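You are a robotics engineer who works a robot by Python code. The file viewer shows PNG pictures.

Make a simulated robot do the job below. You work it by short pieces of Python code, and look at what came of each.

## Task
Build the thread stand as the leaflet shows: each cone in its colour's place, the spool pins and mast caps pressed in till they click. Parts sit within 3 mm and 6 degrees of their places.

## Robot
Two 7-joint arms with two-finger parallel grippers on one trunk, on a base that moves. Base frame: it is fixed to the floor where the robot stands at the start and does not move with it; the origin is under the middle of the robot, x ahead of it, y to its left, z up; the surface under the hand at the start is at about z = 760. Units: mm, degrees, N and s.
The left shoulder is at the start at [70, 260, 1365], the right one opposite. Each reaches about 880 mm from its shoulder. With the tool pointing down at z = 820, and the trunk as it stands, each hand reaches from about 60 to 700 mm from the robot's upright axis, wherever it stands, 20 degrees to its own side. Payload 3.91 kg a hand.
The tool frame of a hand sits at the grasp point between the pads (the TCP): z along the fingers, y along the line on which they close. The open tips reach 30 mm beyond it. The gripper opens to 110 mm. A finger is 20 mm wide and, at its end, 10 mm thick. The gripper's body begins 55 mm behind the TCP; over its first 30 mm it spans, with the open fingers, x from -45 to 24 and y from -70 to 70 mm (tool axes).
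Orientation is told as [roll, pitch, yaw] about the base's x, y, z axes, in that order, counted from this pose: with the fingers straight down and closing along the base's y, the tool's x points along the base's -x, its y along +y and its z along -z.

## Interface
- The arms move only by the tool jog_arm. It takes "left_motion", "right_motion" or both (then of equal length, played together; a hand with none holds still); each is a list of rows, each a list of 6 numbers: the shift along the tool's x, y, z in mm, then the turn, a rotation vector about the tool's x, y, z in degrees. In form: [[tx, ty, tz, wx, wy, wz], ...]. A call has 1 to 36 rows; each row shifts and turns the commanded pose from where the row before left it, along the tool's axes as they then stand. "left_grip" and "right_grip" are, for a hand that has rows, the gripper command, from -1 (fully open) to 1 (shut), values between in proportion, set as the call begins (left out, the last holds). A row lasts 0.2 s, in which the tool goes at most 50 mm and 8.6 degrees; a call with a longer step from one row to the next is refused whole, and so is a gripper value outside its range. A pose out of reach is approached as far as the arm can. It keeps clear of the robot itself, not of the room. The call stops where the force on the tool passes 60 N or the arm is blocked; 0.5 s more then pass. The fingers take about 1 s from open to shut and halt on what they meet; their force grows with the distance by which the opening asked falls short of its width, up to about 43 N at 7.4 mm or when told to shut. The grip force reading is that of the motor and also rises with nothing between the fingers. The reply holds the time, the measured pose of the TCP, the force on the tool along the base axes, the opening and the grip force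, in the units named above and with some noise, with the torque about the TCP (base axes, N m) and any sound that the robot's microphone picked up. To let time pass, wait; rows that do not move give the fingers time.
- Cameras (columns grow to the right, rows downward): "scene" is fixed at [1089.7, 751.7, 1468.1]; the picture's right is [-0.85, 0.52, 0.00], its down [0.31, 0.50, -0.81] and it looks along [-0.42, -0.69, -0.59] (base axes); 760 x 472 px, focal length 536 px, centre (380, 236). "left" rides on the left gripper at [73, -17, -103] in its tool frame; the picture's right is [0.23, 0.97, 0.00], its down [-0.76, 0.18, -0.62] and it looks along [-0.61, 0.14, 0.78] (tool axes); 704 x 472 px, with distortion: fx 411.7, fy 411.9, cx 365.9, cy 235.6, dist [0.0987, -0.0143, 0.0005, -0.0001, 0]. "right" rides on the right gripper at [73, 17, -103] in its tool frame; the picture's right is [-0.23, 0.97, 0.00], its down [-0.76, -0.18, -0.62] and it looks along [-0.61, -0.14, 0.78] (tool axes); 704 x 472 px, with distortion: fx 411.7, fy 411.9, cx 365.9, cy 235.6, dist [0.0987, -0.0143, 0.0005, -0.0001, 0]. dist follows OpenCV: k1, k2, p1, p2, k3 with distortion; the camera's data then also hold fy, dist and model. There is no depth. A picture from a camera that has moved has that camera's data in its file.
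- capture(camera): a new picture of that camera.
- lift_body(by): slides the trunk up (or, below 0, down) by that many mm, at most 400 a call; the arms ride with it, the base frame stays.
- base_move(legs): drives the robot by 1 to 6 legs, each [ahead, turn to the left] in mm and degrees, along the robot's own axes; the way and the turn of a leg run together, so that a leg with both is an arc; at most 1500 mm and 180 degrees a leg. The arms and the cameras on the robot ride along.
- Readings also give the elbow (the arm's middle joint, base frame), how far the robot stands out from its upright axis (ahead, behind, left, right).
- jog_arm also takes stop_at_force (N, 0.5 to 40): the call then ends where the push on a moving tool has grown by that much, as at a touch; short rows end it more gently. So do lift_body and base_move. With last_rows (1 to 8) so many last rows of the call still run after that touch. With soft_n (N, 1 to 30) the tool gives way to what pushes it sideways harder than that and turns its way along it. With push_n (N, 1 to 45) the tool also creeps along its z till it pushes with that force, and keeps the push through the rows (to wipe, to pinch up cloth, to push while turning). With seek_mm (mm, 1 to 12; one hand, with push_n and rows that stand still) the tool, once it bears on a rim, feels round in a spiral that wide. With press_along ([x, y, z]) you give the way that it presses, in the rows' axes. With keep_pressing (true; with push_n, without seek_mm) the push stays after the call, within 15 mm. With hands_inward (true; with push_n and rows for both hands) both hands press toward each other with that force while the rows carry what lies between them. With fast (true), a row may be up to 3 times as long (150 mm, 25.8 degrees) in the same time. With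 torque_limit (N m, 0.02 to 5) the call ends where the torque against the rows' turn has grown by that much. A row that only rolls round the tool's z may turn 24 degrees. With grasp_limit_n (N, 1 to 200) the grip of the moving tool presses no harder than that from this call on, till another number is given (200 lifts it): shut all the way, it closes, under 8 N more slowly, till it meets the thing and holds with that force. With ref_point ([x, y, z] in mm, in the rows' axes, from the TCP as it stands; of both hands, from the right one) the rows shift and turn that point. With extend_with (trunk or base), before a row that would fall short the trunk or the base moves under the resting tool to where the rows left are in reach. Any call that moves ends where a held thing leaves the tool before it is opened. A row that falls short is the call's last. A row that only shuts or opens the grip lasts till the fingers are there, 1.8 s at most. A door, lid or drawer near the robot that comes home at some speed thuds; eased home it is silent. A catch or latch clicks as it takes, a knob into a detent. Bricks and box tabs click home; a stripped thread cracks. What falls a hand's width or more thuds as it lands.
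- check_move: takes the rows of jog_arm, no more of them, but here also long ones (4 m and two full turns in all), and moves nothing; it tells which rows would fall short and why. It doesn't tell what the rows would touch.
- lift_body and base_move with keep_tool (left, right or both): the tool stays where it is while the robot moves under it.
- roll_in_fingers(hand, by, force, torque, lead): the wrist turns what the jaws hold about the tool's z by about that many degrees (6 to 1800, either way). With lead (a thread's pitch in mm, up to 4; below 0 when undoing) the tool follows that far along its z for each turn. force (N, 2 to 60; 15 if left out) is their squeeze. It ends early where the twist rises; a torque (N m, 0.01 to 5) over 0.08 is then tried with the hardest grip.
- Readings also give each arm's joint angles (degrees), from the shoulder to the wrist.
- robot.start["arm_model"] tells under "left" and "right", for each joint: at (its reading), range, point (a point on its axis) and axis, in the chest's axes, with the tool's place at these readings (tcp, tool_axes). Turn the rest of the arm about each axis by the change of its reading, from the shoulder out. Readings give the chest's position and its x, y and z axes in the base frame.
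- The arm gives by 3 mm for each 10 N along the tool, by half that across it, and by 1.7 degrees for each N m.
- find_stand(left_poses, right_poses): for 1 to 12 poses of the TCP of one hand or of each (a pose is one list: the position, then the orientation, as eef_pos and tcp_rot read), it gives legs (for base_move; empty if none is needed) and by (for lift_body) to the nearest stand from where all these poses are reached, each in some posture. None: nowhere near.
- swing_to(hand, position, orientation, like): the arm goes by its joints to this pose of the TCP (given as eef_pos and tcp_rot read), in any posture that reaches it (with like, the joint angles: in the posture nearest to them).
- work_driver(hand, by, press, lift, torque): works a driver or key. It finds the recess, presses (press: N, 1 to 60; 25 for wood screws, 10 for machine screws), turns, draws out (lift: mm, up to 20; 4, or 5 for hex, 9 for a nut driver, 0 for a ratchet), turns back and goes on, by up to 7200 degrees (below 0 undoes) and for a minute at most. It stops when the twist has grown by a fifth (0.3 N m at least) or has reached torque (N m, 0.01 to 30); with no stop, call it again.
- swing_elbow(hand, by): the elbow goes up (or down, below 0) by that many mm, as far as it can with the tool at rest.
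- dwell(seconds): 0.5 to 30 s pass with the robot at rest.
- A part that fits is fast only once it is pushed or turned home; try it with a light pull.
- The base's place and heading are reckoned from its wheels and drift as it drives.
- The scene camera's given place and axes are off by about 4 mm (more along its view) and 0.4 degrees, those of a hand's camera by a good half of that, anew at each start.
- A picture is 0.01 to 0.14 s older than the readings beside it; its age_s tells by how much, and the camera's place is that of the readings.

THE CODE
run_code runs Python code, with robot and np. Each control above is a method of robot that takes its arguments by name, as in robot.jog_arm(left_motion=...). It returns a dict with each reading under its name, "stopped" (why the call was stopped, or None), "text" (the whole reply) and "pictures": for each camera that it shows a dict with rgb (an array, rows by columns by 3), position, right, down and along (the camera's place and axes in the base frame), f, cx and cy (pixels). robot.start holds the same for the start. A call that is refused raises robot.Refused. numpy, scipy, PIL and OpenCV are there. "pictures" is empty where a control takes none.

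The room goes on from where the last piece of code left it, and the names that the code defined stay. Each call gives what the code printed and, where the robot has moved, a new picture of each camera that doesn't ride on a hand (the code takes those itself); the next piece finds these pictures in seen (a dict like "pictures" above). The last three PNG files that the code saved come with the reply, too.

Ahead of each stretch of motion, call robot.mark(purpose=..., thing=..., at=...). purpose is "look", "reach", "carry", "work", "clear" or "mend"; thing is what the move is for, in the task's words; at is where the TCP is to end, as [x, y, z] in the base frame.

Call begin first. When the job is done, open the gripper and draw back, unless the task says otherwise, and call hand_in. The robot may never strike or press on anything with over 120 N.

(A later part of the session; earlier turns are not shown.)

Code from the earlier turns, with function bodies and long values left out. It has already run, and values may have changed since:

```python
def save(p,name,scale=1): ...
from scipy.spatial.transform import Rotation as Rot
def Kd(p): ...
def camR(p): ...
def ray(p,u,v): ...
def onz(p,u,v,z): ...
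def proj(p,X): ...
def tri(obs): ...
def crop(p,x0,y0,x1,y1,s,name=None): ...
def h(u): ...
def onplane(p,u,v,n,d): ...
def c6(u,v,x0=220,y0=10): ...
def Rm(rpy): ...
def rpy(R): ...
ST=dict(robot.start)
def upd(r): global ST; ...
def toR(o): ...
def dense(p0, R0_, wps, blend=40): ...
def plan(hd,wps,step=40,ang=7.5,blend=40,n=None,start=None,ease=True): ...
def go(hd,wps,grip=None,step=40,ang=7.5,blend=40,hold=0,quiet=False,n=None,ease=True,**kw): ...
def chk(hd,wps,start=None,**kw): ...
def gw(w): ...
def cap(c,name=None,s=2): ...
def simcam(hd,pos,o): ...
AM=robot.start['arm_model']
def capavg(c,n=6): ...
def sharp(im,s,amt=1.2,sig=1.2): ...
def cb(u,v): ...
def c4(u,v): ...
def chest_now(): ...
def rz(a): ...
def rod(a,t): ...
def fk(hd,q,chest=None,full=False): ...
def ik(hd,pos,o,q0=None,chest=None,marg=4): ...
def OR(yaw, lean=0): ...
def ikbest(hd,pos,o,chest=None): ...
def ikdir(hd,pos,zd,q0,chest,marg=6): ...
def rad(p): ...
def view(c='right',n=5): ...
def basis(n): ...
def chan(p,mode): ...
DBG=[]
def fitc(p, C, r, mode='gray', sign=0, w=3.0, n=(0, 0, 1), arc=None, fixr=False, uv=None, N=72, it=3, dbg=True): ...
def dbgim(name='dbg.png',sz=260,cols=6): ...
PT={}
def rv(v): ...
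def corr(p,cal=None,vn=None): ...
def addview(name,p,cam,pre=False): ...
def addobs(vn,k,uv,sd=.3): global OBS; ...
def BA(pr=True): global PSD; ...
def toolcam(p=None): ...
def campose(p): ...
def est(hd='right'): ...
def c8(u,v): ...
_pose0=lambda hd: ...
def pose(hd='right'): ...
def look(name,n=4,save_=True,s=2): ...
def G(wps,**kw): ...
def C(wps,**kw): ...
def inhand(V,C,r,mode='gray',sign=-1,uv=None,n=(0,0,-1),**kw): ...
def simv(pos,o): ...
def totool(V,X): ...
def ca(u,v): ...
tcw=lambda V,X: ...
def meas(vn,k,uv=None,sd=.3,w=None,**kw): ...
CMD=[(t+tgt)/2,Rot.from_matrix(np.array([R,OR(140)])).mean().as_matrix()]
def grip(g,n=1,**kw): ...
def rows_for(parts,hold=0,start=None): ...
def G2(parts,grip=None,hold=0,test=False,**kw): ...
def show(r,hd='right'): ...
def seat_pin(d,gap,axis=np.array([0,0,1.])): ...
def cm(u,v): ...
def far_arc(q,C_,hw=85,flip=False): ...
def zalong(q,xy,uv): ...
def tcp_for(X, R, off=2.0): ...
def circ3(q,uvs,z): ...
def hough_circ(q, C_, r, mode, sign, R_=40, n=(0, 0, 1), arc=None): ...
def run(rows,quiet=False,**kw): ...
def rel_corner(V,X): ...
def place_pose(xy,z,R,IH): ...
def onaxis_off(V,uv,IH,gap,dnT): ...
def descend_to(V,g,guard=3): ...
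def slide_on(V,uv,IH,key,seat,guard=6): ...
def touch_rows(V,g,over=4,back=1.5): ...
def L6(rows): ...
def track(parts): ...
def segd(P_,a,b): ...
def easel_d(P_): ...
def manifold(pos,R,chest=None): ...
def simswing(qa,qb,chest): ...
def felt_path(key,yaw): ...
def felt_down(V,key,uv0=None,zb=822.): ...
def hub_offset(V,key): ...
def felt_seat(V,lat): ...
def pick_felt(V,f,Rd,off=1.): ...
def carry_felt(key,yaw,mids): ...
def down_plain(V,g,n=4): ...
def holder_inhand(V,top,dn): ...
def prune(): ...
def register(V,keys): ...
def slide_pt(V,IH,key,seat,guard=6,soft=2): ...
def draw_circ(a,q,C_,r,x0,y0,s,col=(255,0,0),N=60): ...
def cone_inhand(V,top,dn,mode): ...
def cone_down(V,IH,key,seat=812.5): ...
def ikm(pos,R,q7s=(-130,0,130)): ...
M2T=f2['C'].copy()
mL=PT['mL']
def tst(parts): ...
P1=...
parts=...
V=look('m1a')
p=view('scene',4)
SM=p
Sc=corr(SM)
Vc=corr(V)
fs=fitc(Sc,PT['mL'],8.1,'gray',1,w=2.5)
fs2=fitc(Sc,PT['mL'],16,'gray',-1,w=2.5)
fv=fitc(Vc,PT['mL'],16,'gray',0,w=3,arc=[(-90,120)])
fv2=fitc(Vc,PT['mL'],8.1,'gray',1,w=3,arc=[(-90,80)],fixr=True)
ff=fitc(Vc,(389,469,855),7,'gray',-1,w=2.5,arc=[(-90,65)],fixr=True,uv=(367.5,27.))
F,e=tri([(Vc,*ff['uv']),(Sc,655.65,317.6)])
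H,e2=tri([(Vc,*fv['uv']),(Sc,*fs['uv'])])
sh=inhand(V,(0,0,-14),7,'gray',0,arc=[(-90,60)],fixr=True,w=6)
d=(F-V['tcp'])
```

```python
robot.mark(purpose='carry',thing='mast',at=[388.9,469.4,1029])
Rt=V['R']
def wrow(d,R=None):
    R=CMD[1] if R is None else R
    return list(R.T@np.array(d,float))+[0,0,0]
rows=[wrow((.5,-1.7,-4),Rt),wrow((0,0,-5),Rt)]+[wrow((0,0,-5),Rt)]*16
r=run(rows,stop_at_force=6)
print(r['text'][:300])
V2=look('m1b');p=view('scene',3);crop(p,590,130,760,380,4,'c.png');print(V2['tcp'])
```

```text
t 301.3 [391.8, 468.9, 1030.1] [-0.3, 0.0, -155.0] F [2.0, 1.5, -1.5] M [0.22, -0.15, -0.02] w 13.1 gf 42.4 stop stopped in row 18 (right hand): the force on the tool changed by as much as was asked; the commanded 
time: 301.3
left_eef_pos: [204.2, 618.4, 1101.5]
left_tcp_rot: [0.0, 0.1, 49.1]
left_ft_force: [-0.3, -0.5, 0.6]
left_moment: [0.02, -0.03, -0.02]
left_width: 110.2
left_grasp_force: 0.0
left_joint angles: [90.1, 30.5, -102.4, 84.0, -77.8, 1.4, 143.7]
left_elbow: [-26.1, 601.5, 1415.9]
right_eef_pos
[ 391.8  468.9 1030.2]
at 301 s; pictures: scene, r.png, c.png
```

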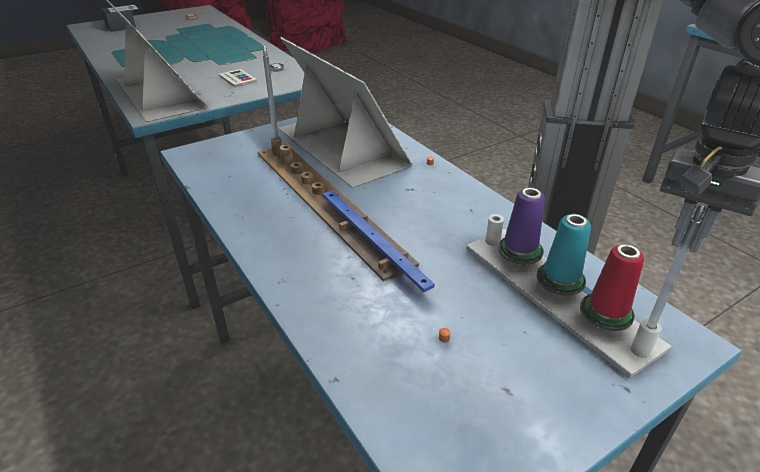

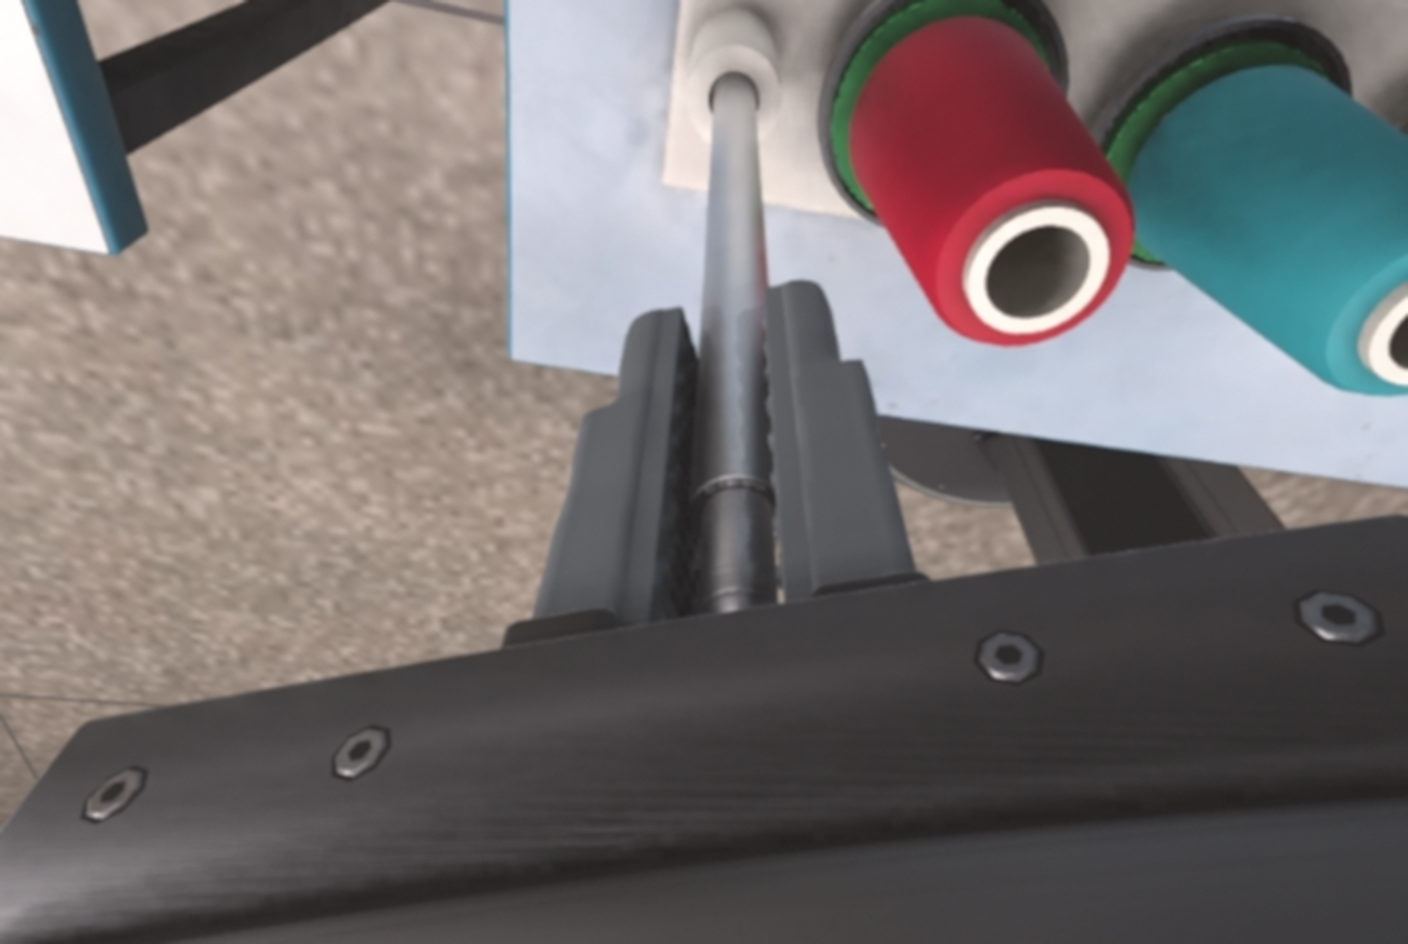

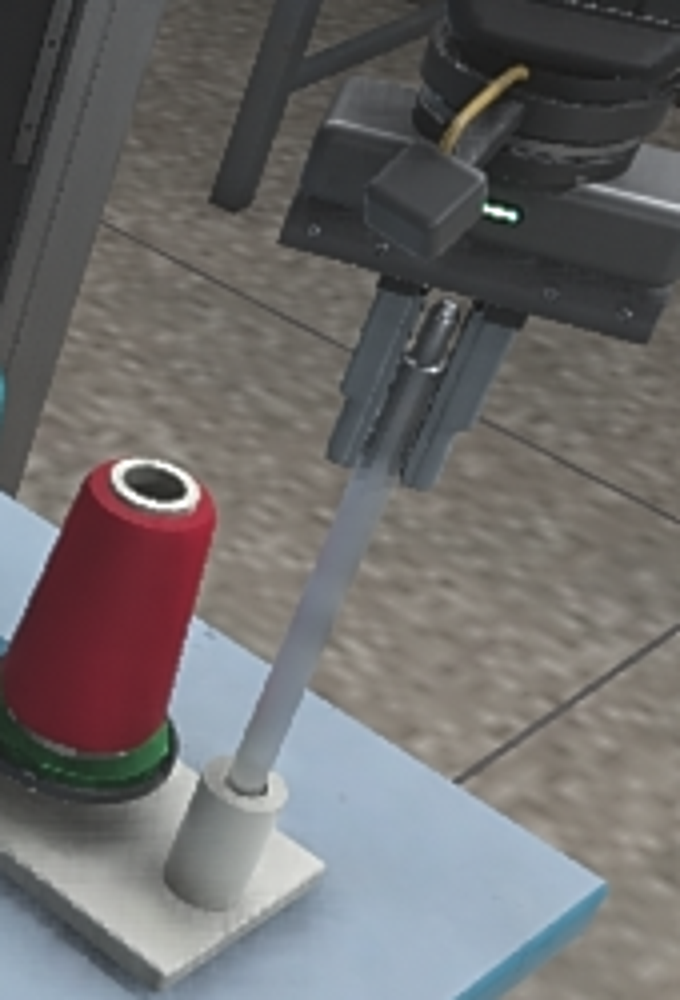

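```python
def longrows(wps,start=None):
    p,R=CMD if start is None else start;rows=[]
    for q,Rn in wps:
        q=np.array(q,float);Rn=R if Rn is None else Rn
        rows.append([float(x) for x in np.concatenate([R.T@(q-p),Rot.from_matrix(R.T@Rn).as_rotvec(degrees=True)])]);p,R=q,Rn
    return rows
def gp(P,R,z=18): return np.array(P,float)-R@np.array([0,0,z])
mR=PT['mR'];M2T=np.array(M2T)
t0=CMD[0].copy()
for ya,yb,ln in [(130,110,15),(130,110,20),(130,95,20),(130,125,20),(130,110,25),(130,125,25),(130,140,25)]:
    Ra=OR(ya,ln);Rb=OR(yb,ln);zg=992
    W=[(t0+[50,25,30],None),((600,350,1080),OR(185)),((660,0,1090),OR(160,ln/2)),(gp((M2T[0],M2T[1],1090),Ra),Ra),(gp((M2T[0],M2T[1],zg),Ra),Ra),(gp((M2T[0],M2T[1],zg+68),Ra),Ra),
       (gp((640,-200,zg+68),Ra),Ra),(gp((560,80,zg+78),Rb),Rb),(gp((mR[0],mR[1],zg+84),Rb),Rb),(gp((mR[0],mR[1],zg+8),Rb),Rb)]
    print(ya,yb,ln,robot.check_move(right_motion=longrows(W))['text'][:300])
```

```text
130 110 15 every row is in reach
130 110 20 right hand would fall short: row 8, 9, 10 (row 8: joint 5 at its end (1 is at the shoulder); short by 291.0 mm and 20.0 degrees; another posture of the arm reaches the last pose; with extend_with the robot looks for a place from which the rows are in reach)
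130 95 20 right hand would fall short: row 8, 9, 10 (row 8: joint 5 at its end (1 is at the shoulder); short by 291.0 mm and 35.0 degrees; another posture of the arm reaches the last pose; with extend_with the robot looks for a place from which the rows are in reach)
130 125 20 right hand would fall short: row 8, 9, 10 (row 8: joint 5 at its end (1 is at the shoulder); short by 289.0 mm and 5.0 degrees; another posture of the arm reaches the last pose; with extend_with the robot looks for a place from which the rows are in reach)
130 110 25 right hand would fall short: row 4, 5, 6, 7 (row 4: joint 3, 5 at its end (1 is at the shoulder); short by 376.0 mm and 24.0 degrees; another posture of the arm reaches the last pose; with extend_with the robot looks for a place from which the rows are in reach)
130 125 25 right hand would fall short: row 4, 5, 6, 7 (row 4: joint 3, 5 at its end (1 is at the shoulder); short by 376.0 mm and 24.0 degrees; another posture of the arm reaches the last pose; with extend_with the robot looks for a place from which the rows are in reach)
130 140 25 right hand would fall short: row 4, 5, 6, 7 (row 4: joint 3, 5 at its end (1 is at the shoulder); short by 376.0 mm and 24.0 degrees; another posture of the arm reaches the last pose; with extend_with the robot looks for a place from which the rows are in reach)
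at 301 s; pictures: scene
```

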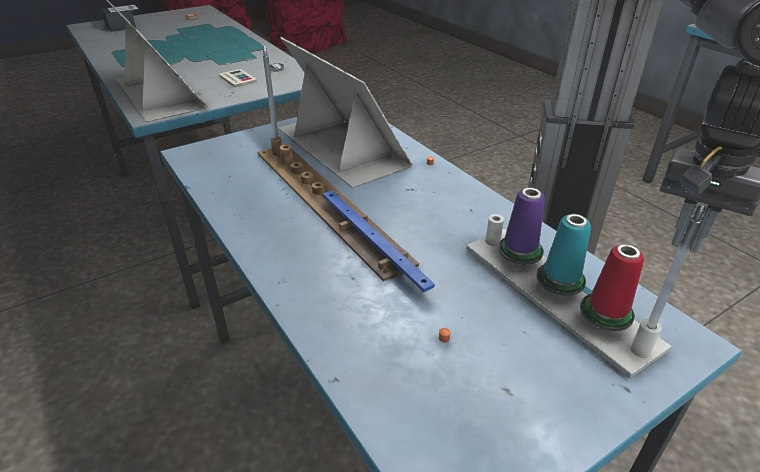

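```python
def way(ya,yb,ln,zg=992,dz=0,xv=640):
    Ra=OR(ya,ln);Rb=OR(yb,ln)
    return [(t0+[50,25,30],None),((600,350,1080),OR(185)),((660,0,1090),OR((185+ya)/2,ln/2)),(gp((M2T[0],M2T[1],1085),Ra),Ra),(gp((M2T[0],M2T[1],zg),Ra),Ra),(gp((M2T[0],M2T[1],zg+68),Ra),Ra),
       (gp((xv,-200,zg+68),Ra),Ra),(gp((560,80,zg+78),Rb),Rb),(gp((mR[0],mR[1],zg+84+dz),Rb),Rb),(gp((mR[0],mR[1],zg+8),Rb),Rb)]
for ln in (5,8,11,14,17):
    for ya in (100,130,160):
        o=[]
        for yb in (80,95,110,130,150):
            t=robot.check_move(right_motion=longrows(way(ya,yb,ln,dz=8)))['text']
            o.append('ok' if 'every' in t else t[29:75])
        print(ln,ya,o)
```

```text
5 100 ['ok', 'ok', 'ok', 'ok', 'row 9 (row 9: joint 3, 4 at its end (1 is at t']
5 130 ['ok', 'ok', 'ok', 'ok', 'row 9 (row 9: joint 3, 4 at its end (1 is at t']
5 160 ['ok', 'ok', 'ok', 'ok', 'row 9 (row 9: joint 3, 4 at its end (1 is at t']
8 100 ['ok', 'ok', 'ok', 'ok', 'row 9 (row 9: joint 3, 4 at its end (1 is at t']
8 130 ['ok', 'ok', 'ok', 'ok', 'row 9 (row 9: joint 3, 4 at its end (1 is at t']
8 160 ['ok', 'ok', 'ok', 'ok', 'row 9 (row 9: joint 3, 4 at its end (1 is at t']
11 100 ['ok', 'ok', 'ok', 'ok', 'row 9 (row 9: joint 3, 4 at its end (1 is at t']
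11 130 ['ok', 'ok', 'ok', 'ok', 'row 9 (row 9: joint 3, 4 at its end (1 is at t']
11 160 ['ok', 'ok', 'ok', 'ok', 'row 9 (row 9: joint 3, 4 at its end (1 is at t']
14 100 ['row 8, 9, 10 (row 8: joint 5 at its end (1 is ', 'row 8, 9, 10 (row 8: joint 5 at its end (1 is ', 'row 8, 9, 10 (row 8: joint 5 at its end (1 is ', 'row 8, 9, 10 (row 8: joint 5 at its end (1 is ', 'row 8, 9, 10 (row 8: joint 5 at its end (1 is ']
14 130 ['ok', 'ok', 'ok', 'ok', 'ok']
14 160 ['ok', 'ok', 'ok', 'ok', 'ok']
17 100 ['row 4, 5, 6, 7 (row 4: joint 3, 5 at its end (', 'row 4, 5, 6, 7 (row 4: joint 3, 5 at its end (', 'row 4, 5, 6, 7 (row 4: joint 3, 5 at its end (', 'row 4, 5, 6, 7 (row 4: joint 3, 5 at its end (', 'row 4, 5, 6, 7 (row 4: joint 3, 5 at its end (']
17 130 ['row 8, 9, 10 (row 8: joint 5 at its end (1 is ', 'row 8, 9, 10 (row 8: joint 5 at its end (1 is ', 'row 8, 9, 10 (row 8: joint 5 at its end (1 is ', 'row 8, 9, 10 (row 8: joint 5 at its end (1 is ', 'row 8, 9, 10 (row 8: joint 5 at its end (1 is ']
17 160 ['ok', 'ok', 'ok', 'ok', 'ok']
at 301 s; pictures: scene
```

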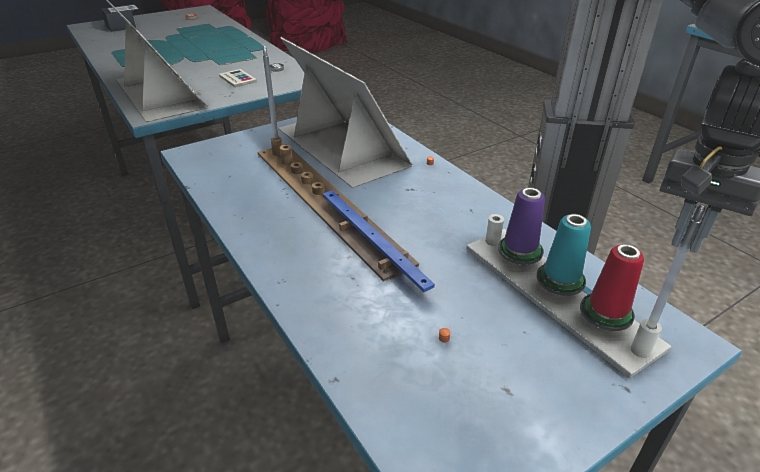

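```python
ln=11;Ra=OR(155,ln);Rb=OR(108,ln);zg=1000
print(robot.check_move(right_motion=longrows(way(155,108,ln,zg=zg,dz=6)))['text'][:200])
robot.mark(purpose='clear',thing='mast',at=[450,495,1060])
r=grip(gw(44));print(ST['right_width'])
t0=CMD[0].copy();print(t0)
pre=gp((M2T[0],M2T[1],1078),Ra)
parts=[([(t0+[62,29,22],None),((600,370,1085),OR(185)),((670,-20,1100),OR(168,5)),(pre+[0,0,18],Ra),(pre,Ra)],dict(step=48,blend=[25,150,200,10]))]
print(tst(parts));print(track(parts)[-8:])
```

```text
every row is in reach
t 302.0 [389.7, 466.8, 1029.8] [0.0, 0.0, -155.0] F [-0.7, -0.6, 0.1] M [-0.02, -0.03, 0.02] w 44.0 gf 0.0 stop  
44.0
[ 391.8  468.9 1030.2]
(26, 'every row is in reach')
[([492.0, -411.0, 1396.0], -83, 0), ([458.0, -433.0, 1392.0], -83, 0), ([426.0, -449.0, 1389.0], -82, 0), ([400.0, -460.0, 1390.0], -81, 0), ([379.0, -467.0, 1392.0], -79, 0), ([366.0, -471.0, 1396.0], -77, 0), ([360.0, -473.0, 1401.0], -74, 0), ([361.0, -472.0, 1392.0], -72, 0)]
at 302 s; pictures: scene
```

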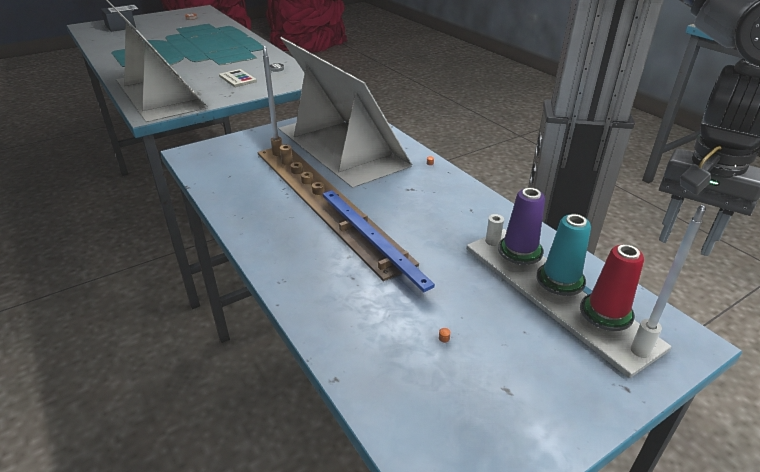

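```python
Vr=look('m1c',save_=False)
robot.mark(purpose='reach',thing='mast',at=[float(x) for x in gp((M2T[0],M2T[1],zg),Ra)])
r=G2(parts,hold=2)
V=look('m2a');SM1=view('scene',4);SM1['pre']=True;crop(SM1,600,180,760,380,5,'c.png')
print(V['tcp'],rpy(V['R']),ST['right_joint angles'],ST['right_elbow'])
```

```text
t 308.1 [633.9, -520.2, 1096.8] [0.1, 11.0, 155.2] F [0.1, -1.3, 0.1] M [-0.02, 0.0, 0.02] w 44.0 gf 0.0 stop  
[ 633.7 -520.9 1097.1] [  0.1  11.  155.2] [79.9, 127.9, -107.5, 83.8, -55.8, 2.9, -58.3] [373.9, -468.8, 1449.2]
at 308 s; pictures: scene, r.png, c.png
```

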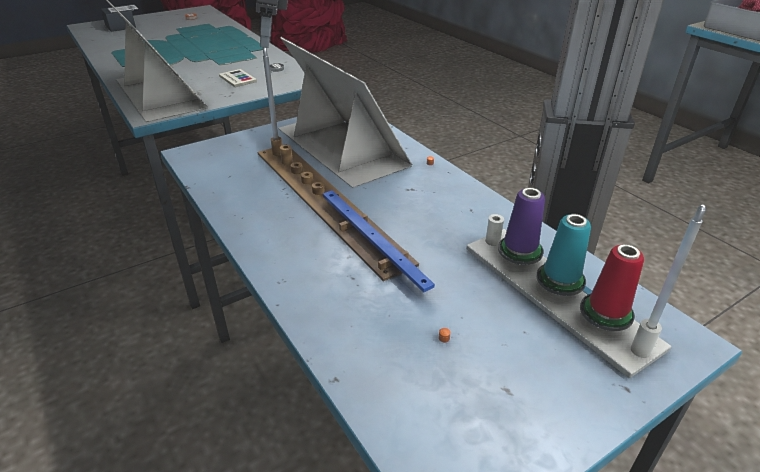

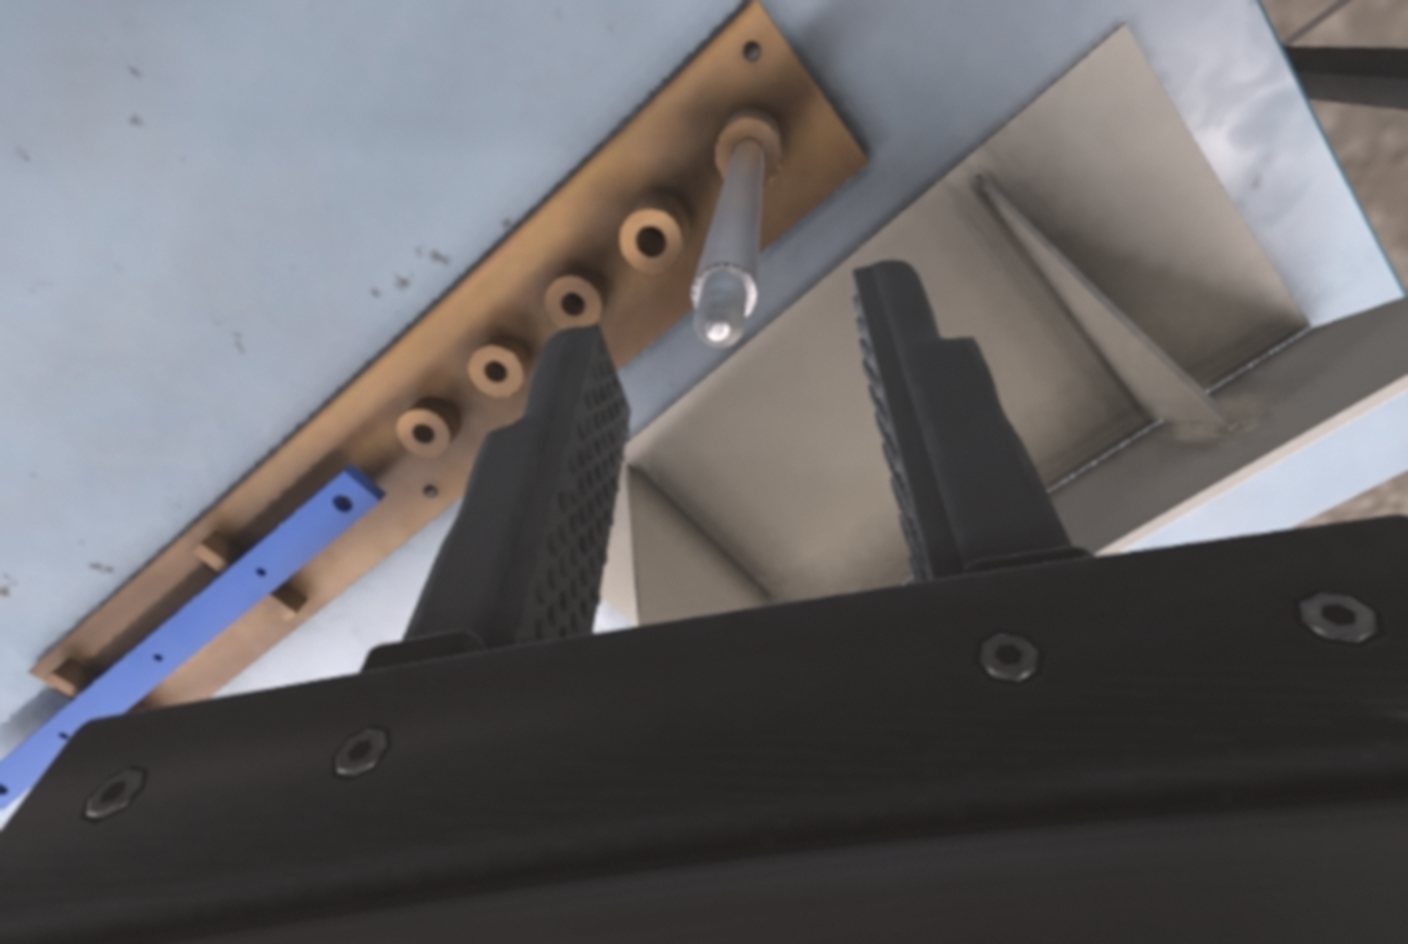

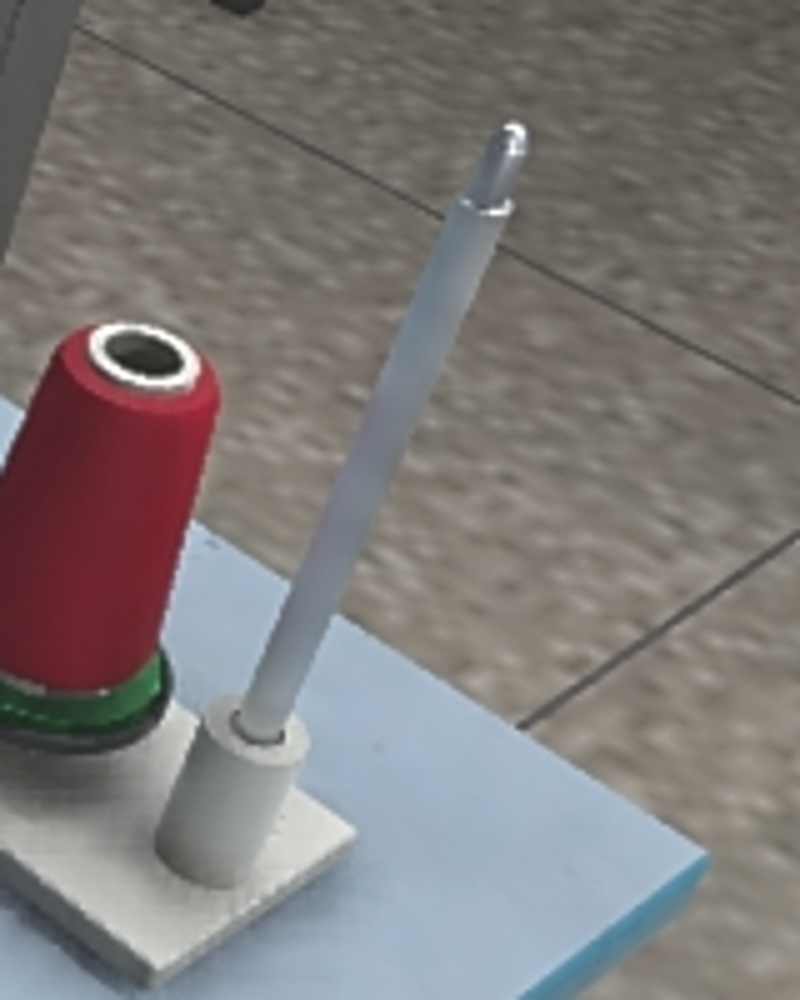

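```python
Vc=corr(V);DBG.clear()
f=fitc(Vc,(M2T[0],M2T[1],1036.5),7,'gray',0,w=4,uv=(362,146.5));print(f)
print('tip',onplane(Vc,359,165,np.array([0,0,1.]),1060.7))
print('shoulder tool',totool(V,f['C']), 'grasp pt now',tcw(V,np.array([0,0,18.])))
crop(V,335,115,390,185,12,'a.png')
Sc=corr(SM1)
print('mast1 shoulder proj',proj(Sc,np.array([mL[0]-.3,mL[1],1044.])),'tip',proj(Sc,np.array([mL[0]-.3,mL[1],1068.7])))
crop(SM1,685,198,715,232,24,'b.png')
```

```text
{'C': array([ 640.6, -519.7, 1036.5]), 'r': 6.96, 'uv': array([361.5, 147.1]), 'res': 0.17, 'n': 58}
tip [ 640.4 -519.8 1060.7]
shoulder tool [-5.9 -4.  60.6] grasp pt now [ 636.8 -522.3 1079.5]
mast1 shoulder proj [695.8 221. ] tip [702.1 206.2]
at 308 s; pictures: a.png, b.png
```

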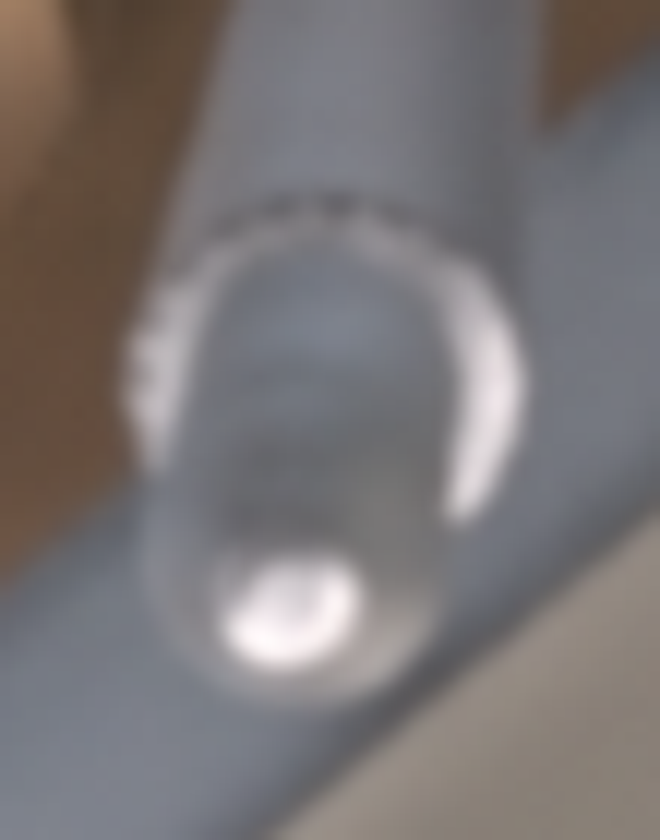

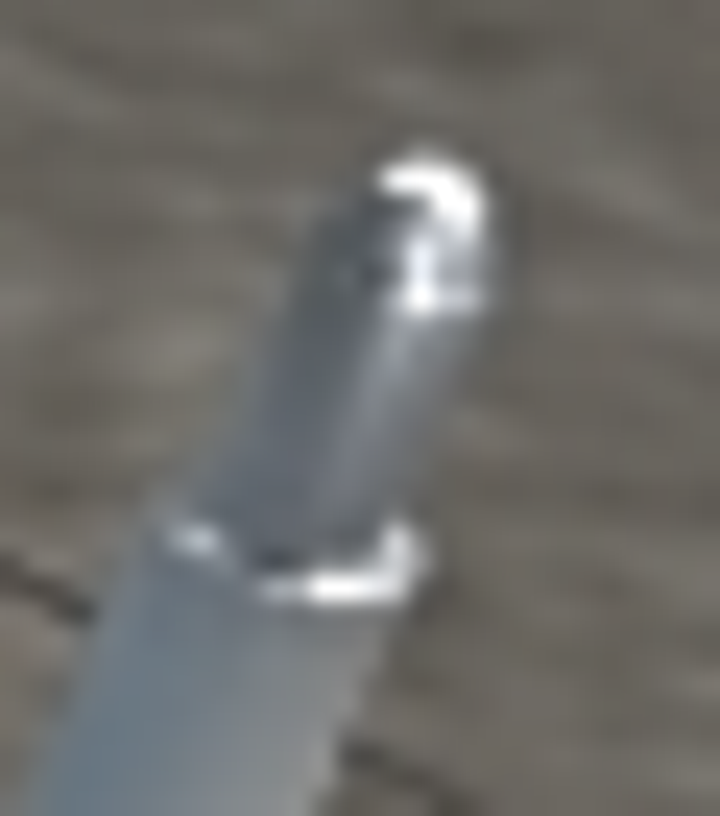

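```python
C2=f['C'].copy();g0=tcw(V,np.array([0,0,18.]));d=np.array([C2[0]-g0[0],C2[1]-g0[1],zg-g0[2]])
c0=CMD[0].copy()
r=G2([([(c0+[d[0],d[1],-22],None),(c0+d,None)],dict(step=22,blend=[10]))],hold=2)
V=look('m2b');print(V['tcp'],tcw(V,np.array([0,0,18.])),C2)
```

```text
t 309.6 [636.5, -517.0, 1016.2] [0.1, 11.0, 155.2] F [-0.1, 0.1, 0.9] M [-0.01, 0.02, 0.02] w 44.0 gf 0.1 stop  
[ 636.6 -517.3 1016.7] [ 639.7 -518.8  999.1] [ 640.6 -519.7 1036.5]
at 310 s; pictures: scene, r.png
```

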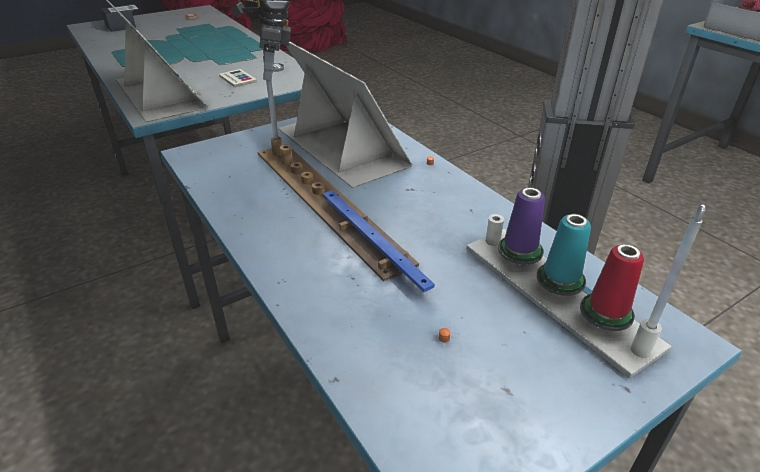

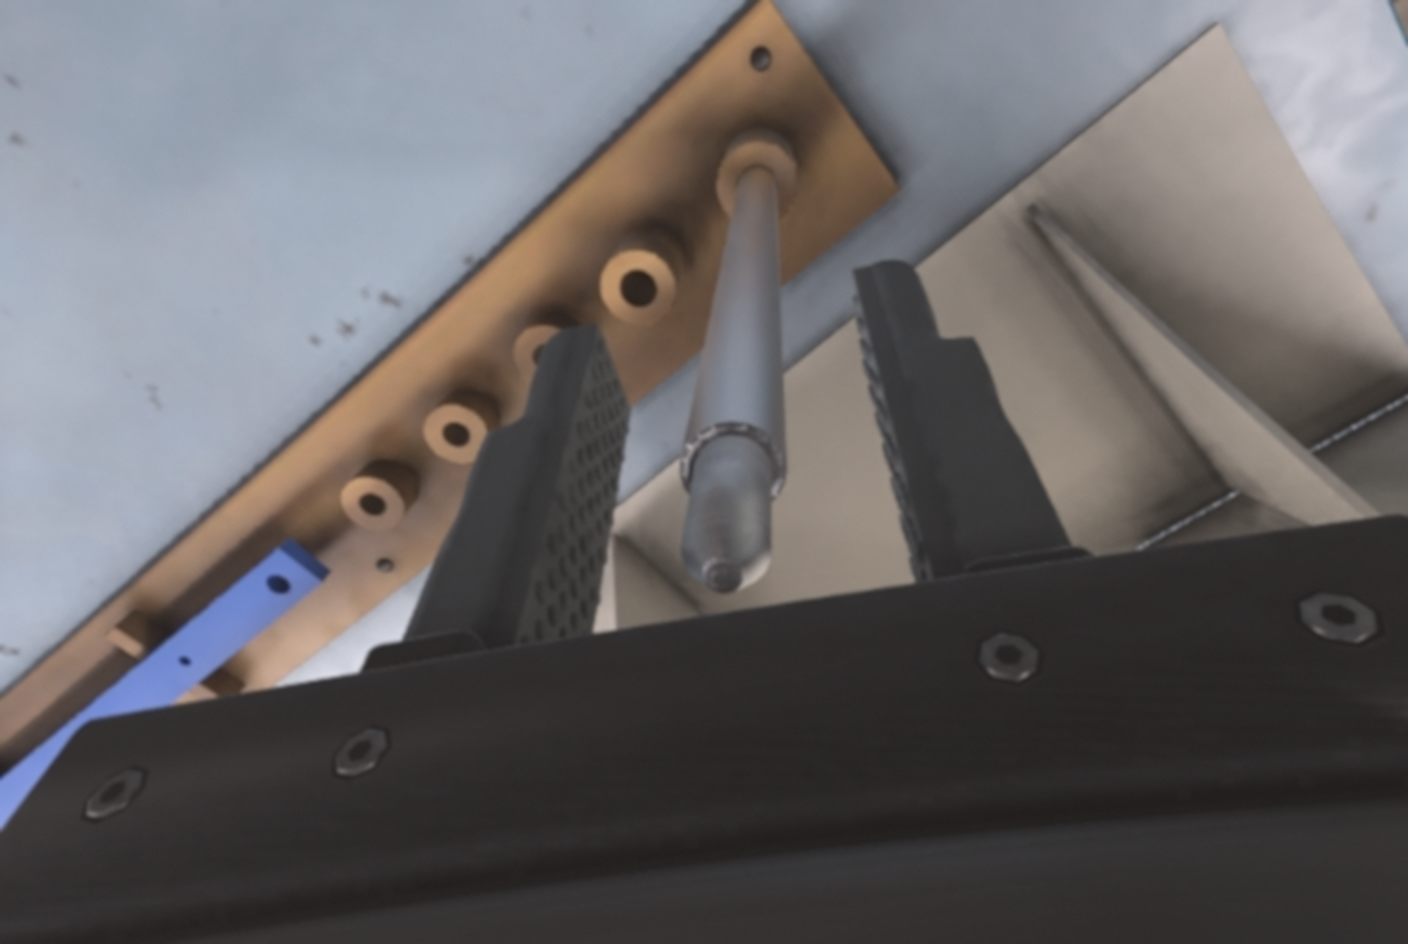

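```python
r=grip(1)
V=look('m2c',save_=False);Vc=corr(V)
f=fitc(Vc,(C2[0],C2[1],1036.5),7,'gray',0,w=5,arc=[(-90,70)],fixr=True);print(f,totool(V,f['C']))
robot.mark(purpose='carry',thing='mast',at=[float(x) for x in gp((mR[0],mR[1],1083),Rb)])
r=G2([([(CMD[0]+[0,0,61],None)],dict(step=10,ease=False))],stop_at_force=12)
p=view('scene',3);crop(p,240,60,330,180,8,'c.png')
P1=CMD[0].copy()
parts=[([(P1+[0,3,14],None),(gp((645,-220,1072),OR(145,ln)),OR(145,ln)),(gp((560,95,1082),OR(115,ln)),OR(115,ln)),(gp((mR[0],mR[1],1090),Rb),Rb),(gp((mR[0],mR[1],1082),Rb),Rb)],dict(step=48,blend=[8,150,120,4]))]
print(tst(parts));print(track(parts)[::2])
```

```text
t 310.6 [636.6, -517.5, 1016.7] [0.2, 10.9, 155.2] F [-0.5, -0.1, 0.1] M [-0.03, 0.06, 0.02] w 12.8 gf 43.4 stop  
{'C': array([ 640. , -518.5, 1036.5]), 'r': 7.0, 'uv': array([360.4, 236.5]), 'res': 0.14, 'n': 22} [  6.9  -0.7 -18.3]
t 313.6 [638.8, -517.1, 1079.1] [0.1, 10.9, 155.2] F [0.4, -0.1, -1.2] M [0.06, 0.02, 0.02] w 12.8 gf 42.9 stop  
(18, 'every row is in reach')
[([378.0, -469.0, 1448.0], -56, 0), ([394.0, -464.0, 1445.0], -61, 0), ([440.0, -445.0, 1438.0], -67, 0), ([504.0, -404.0, 1429.0], -74, 0), ([574.0, -332.0, 1415.0], -83, 1), ([630.0, -223.0, 1432.0], -83, 0), ([648.0, -114.0, 1440.0], -82, 0), ([638.0, -17.0, 1441.0], -82, 0), ([607.0, 68.0, 1438.0], -81, 0)]
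at 314 s; pictures: scene, c.png
```

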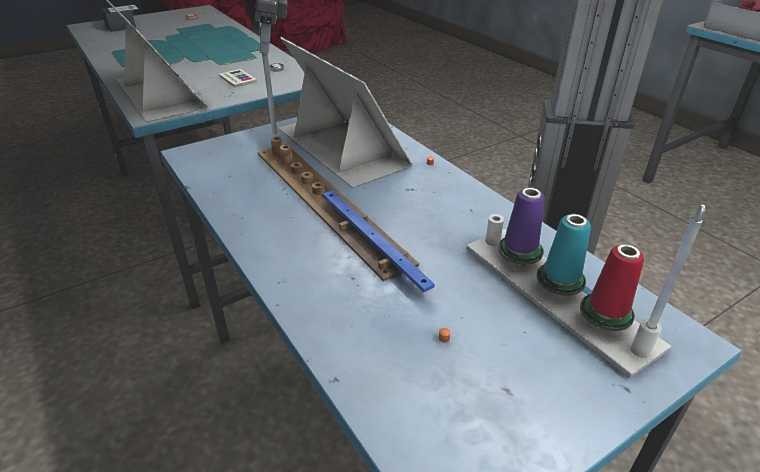

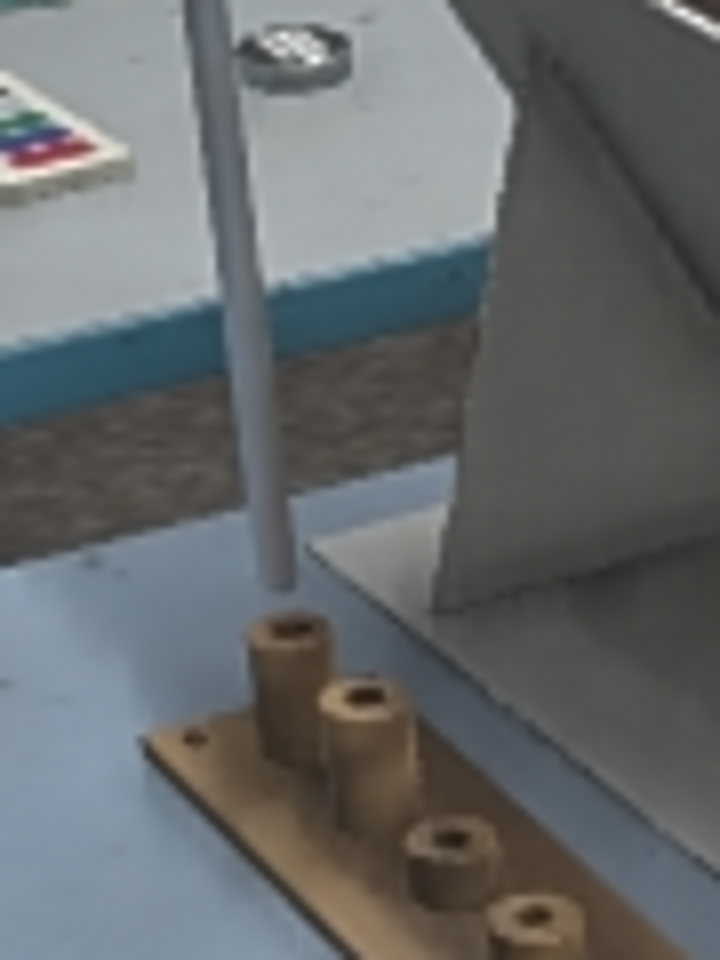

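```python
r=G2(parts,hold=2)
V=look('m2d');SM=view('scene',4);SM['pre']=True
print(V['tcp'],rpy(V['R']),ST['right_joint angles'],ST['right_elbow'])
Sc=corr(SM);Vc=corr(V)
u=proj(Vc,PT['mR']).round().astype(int);us=proj(Sc,PT['mR']).round().astype(int);print(u,us)
crop(V,u[0]-30,u[1]-30,u[0]+30,u[1]+30,16,'a.png');crop(SM,us[0]-18,us[1]-28,us[0]+18,us[1]+14,22,'b.png')
```

```text
t 319.2 [526.2, 82.6, 1107.2] [-0.2, 10.6, 113.6] F [0.3, -0.3, -1.5] M [0.01, -0.02, 0.0] w 12.8 gf 43.1 stop  ['right hand out of reach, approached as far as the arm can: row 15 (row 15: joint 1, 2 at its end (1 is at the shoulder); short by 19.0 mm and 1.0 degrees)']
[ 525.7   82.8 1107.4] [ -0.2  10.6 113.7] [-66.5, 146.6, 36.9, 129.6, -57.2, -3.8, 110.4] [614.2, 2.8, 1531.4]
[507 135] [496 218]
at 319 s; pictures: scene, r.png, a.png, b.png
```

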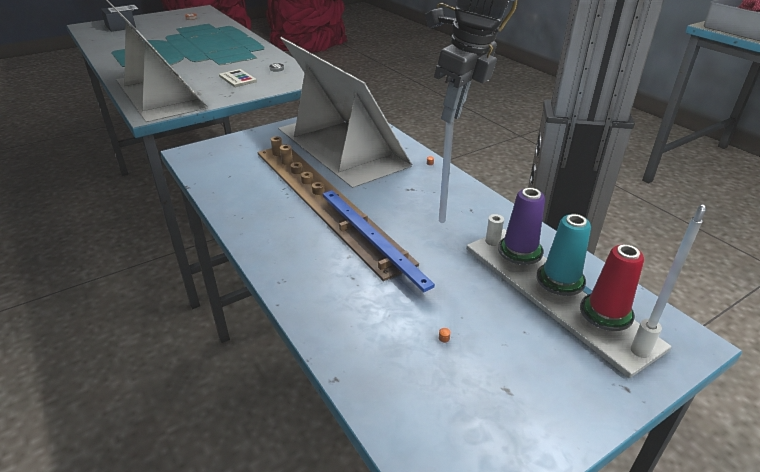

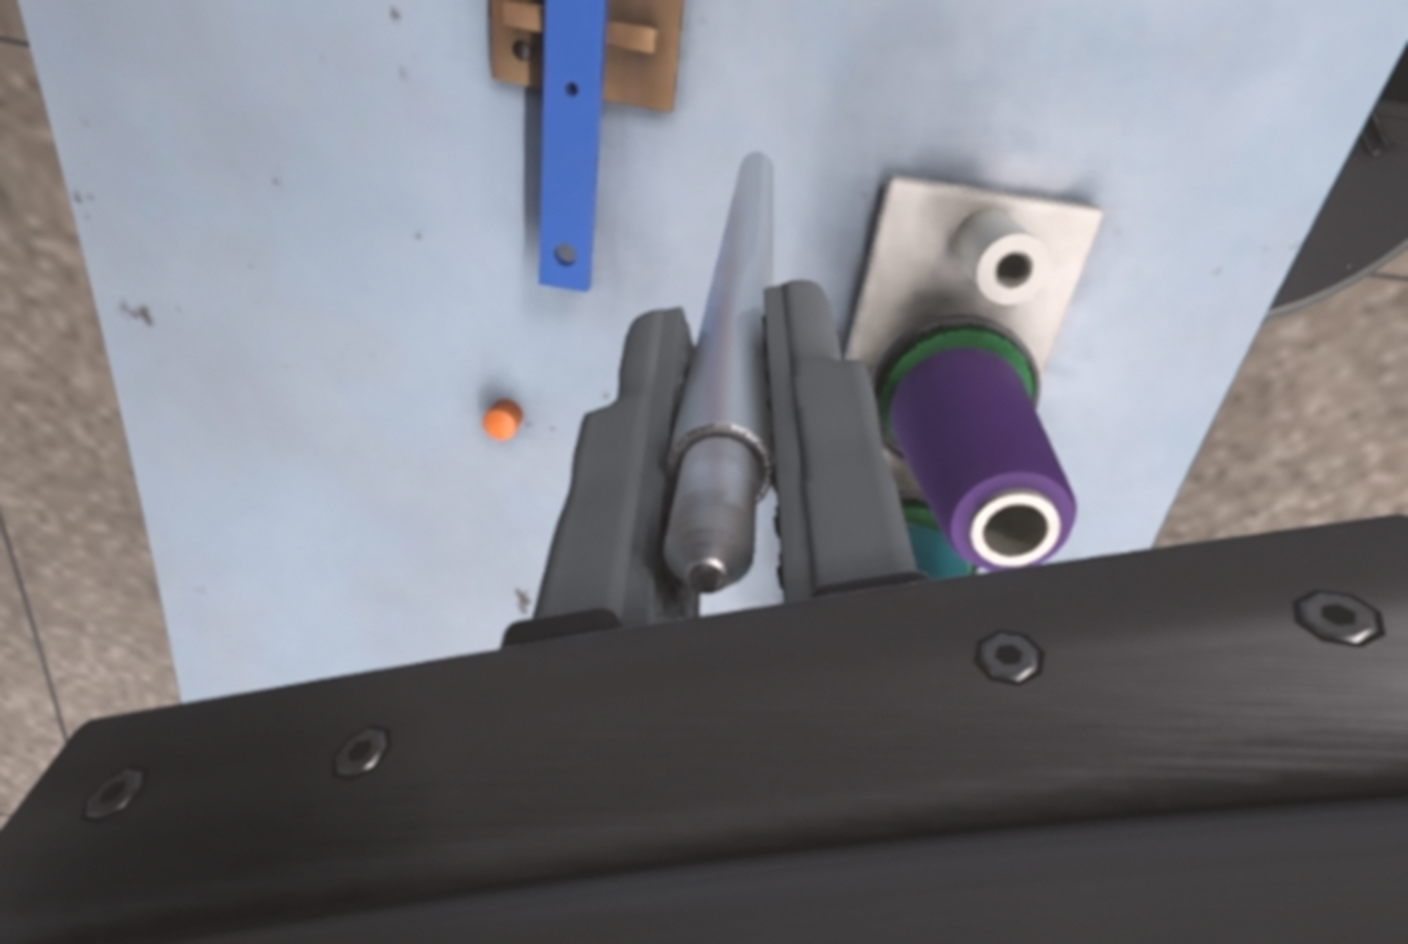

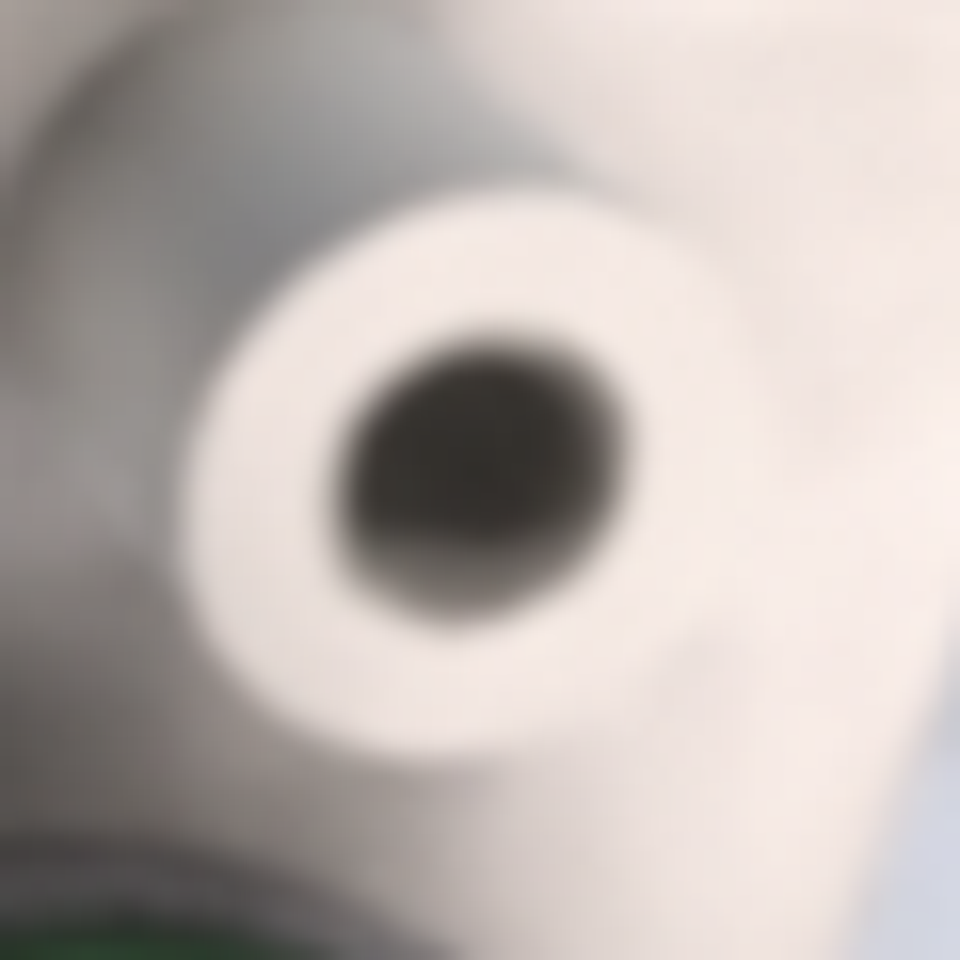

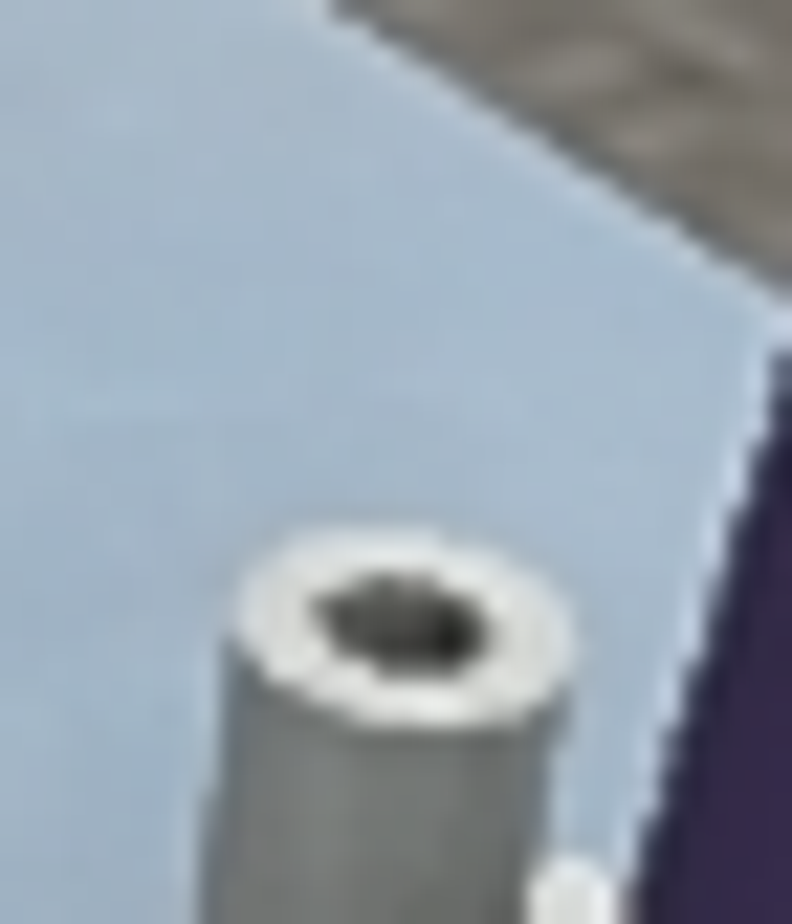

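```python
CMD[:]=[V['tcp'].copy(),V['R'].copy()]
print(ST['chest position'],ST['trunk travel left (down, up)'],ST['chest axes'])
print(np.round(AM['right']['axis'],2),np.round(AM['right']['point']),AM['right']['at'])
tg=gp((mR[0],mR[1],1082),Rb)
for W in ([(tg,Rb)],[(gp((500,20,1078),Rb),Rb),(tg,Rb)],[(gp((mR[0],mR[1],1080),OR(90,ln)),OR(90,ln))],[(gp((560,130,1040),Rb),Rb),(gp((470,110,1040),Rb),Rb),(tg,Rb)]):
    print(robot.check_move(right_motion=longrows(W))['text'][:300])
```

```text
[26.6, 11.2, 1423.3] [-933.0, 7.0] [[0.6554, 0.7552, 0.0001], [-0.7552, 0.6554, 0.0001], [0.0, -0.0002, 1.0]]
[[ 0.  -1.   0. ]
 [-0.2  0.  -1. ]
 [ 0.8 -0.5 -0.2]
 [ 0.2 -0.   1. ]
 [ 0.7 -0.7 -0.2]
 [ 0.7  0.7 -0. ]
 [-0.  -0.  -1. ]] [[  70. -188.    0.]
 [  70. -260.    0.]
 [ 163. -321.  -21.]
 [ 398. -437.  -72.]
 [ 577. -291. -107.]
 [ 568. -282. -184.]
 [ 568. -282. -239.]] [77.45, 32.5, -88.84, 78.87, -82.43, -9.26, 135.67]
right hand would fall short: row 1 (row 1: joint 1, 2 at its end (1 is at the shoulder); short by 126.0 mm and 6.0 degrees; another posture of the arm reaches the last pose; with extend_with the robot looks for a place from which the rows are in reach)
right hand would fall short: row 2 (row 2: joint 1, 2 at its end (1 is at the shoulder); short by 125.0 mm and 0.0 degrees; another posture of the arm reaches the last pose; with extend_with the robot looks for a place from which the rows are in reach)
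right hand would fall short: row 1 (row 1: joint 1, 2 at its end (1 is at the shoulder); short by 125.0 mm and 23.0 degrees; another posture of the arm reaches the last pose; with extend_with the robot looks for a place from which the rows are in reach)
right hand would fall short: row 1, 2, 3 (row 1: joint 1, 2 at its end (1 is at the shoulder); short by 76.0 mm and 6.0 degrees; another posture of the arm reaches the last pose; with extend_with the robot looks for a place from which the rows are in reach)
at 319 s; pictures: scene
```

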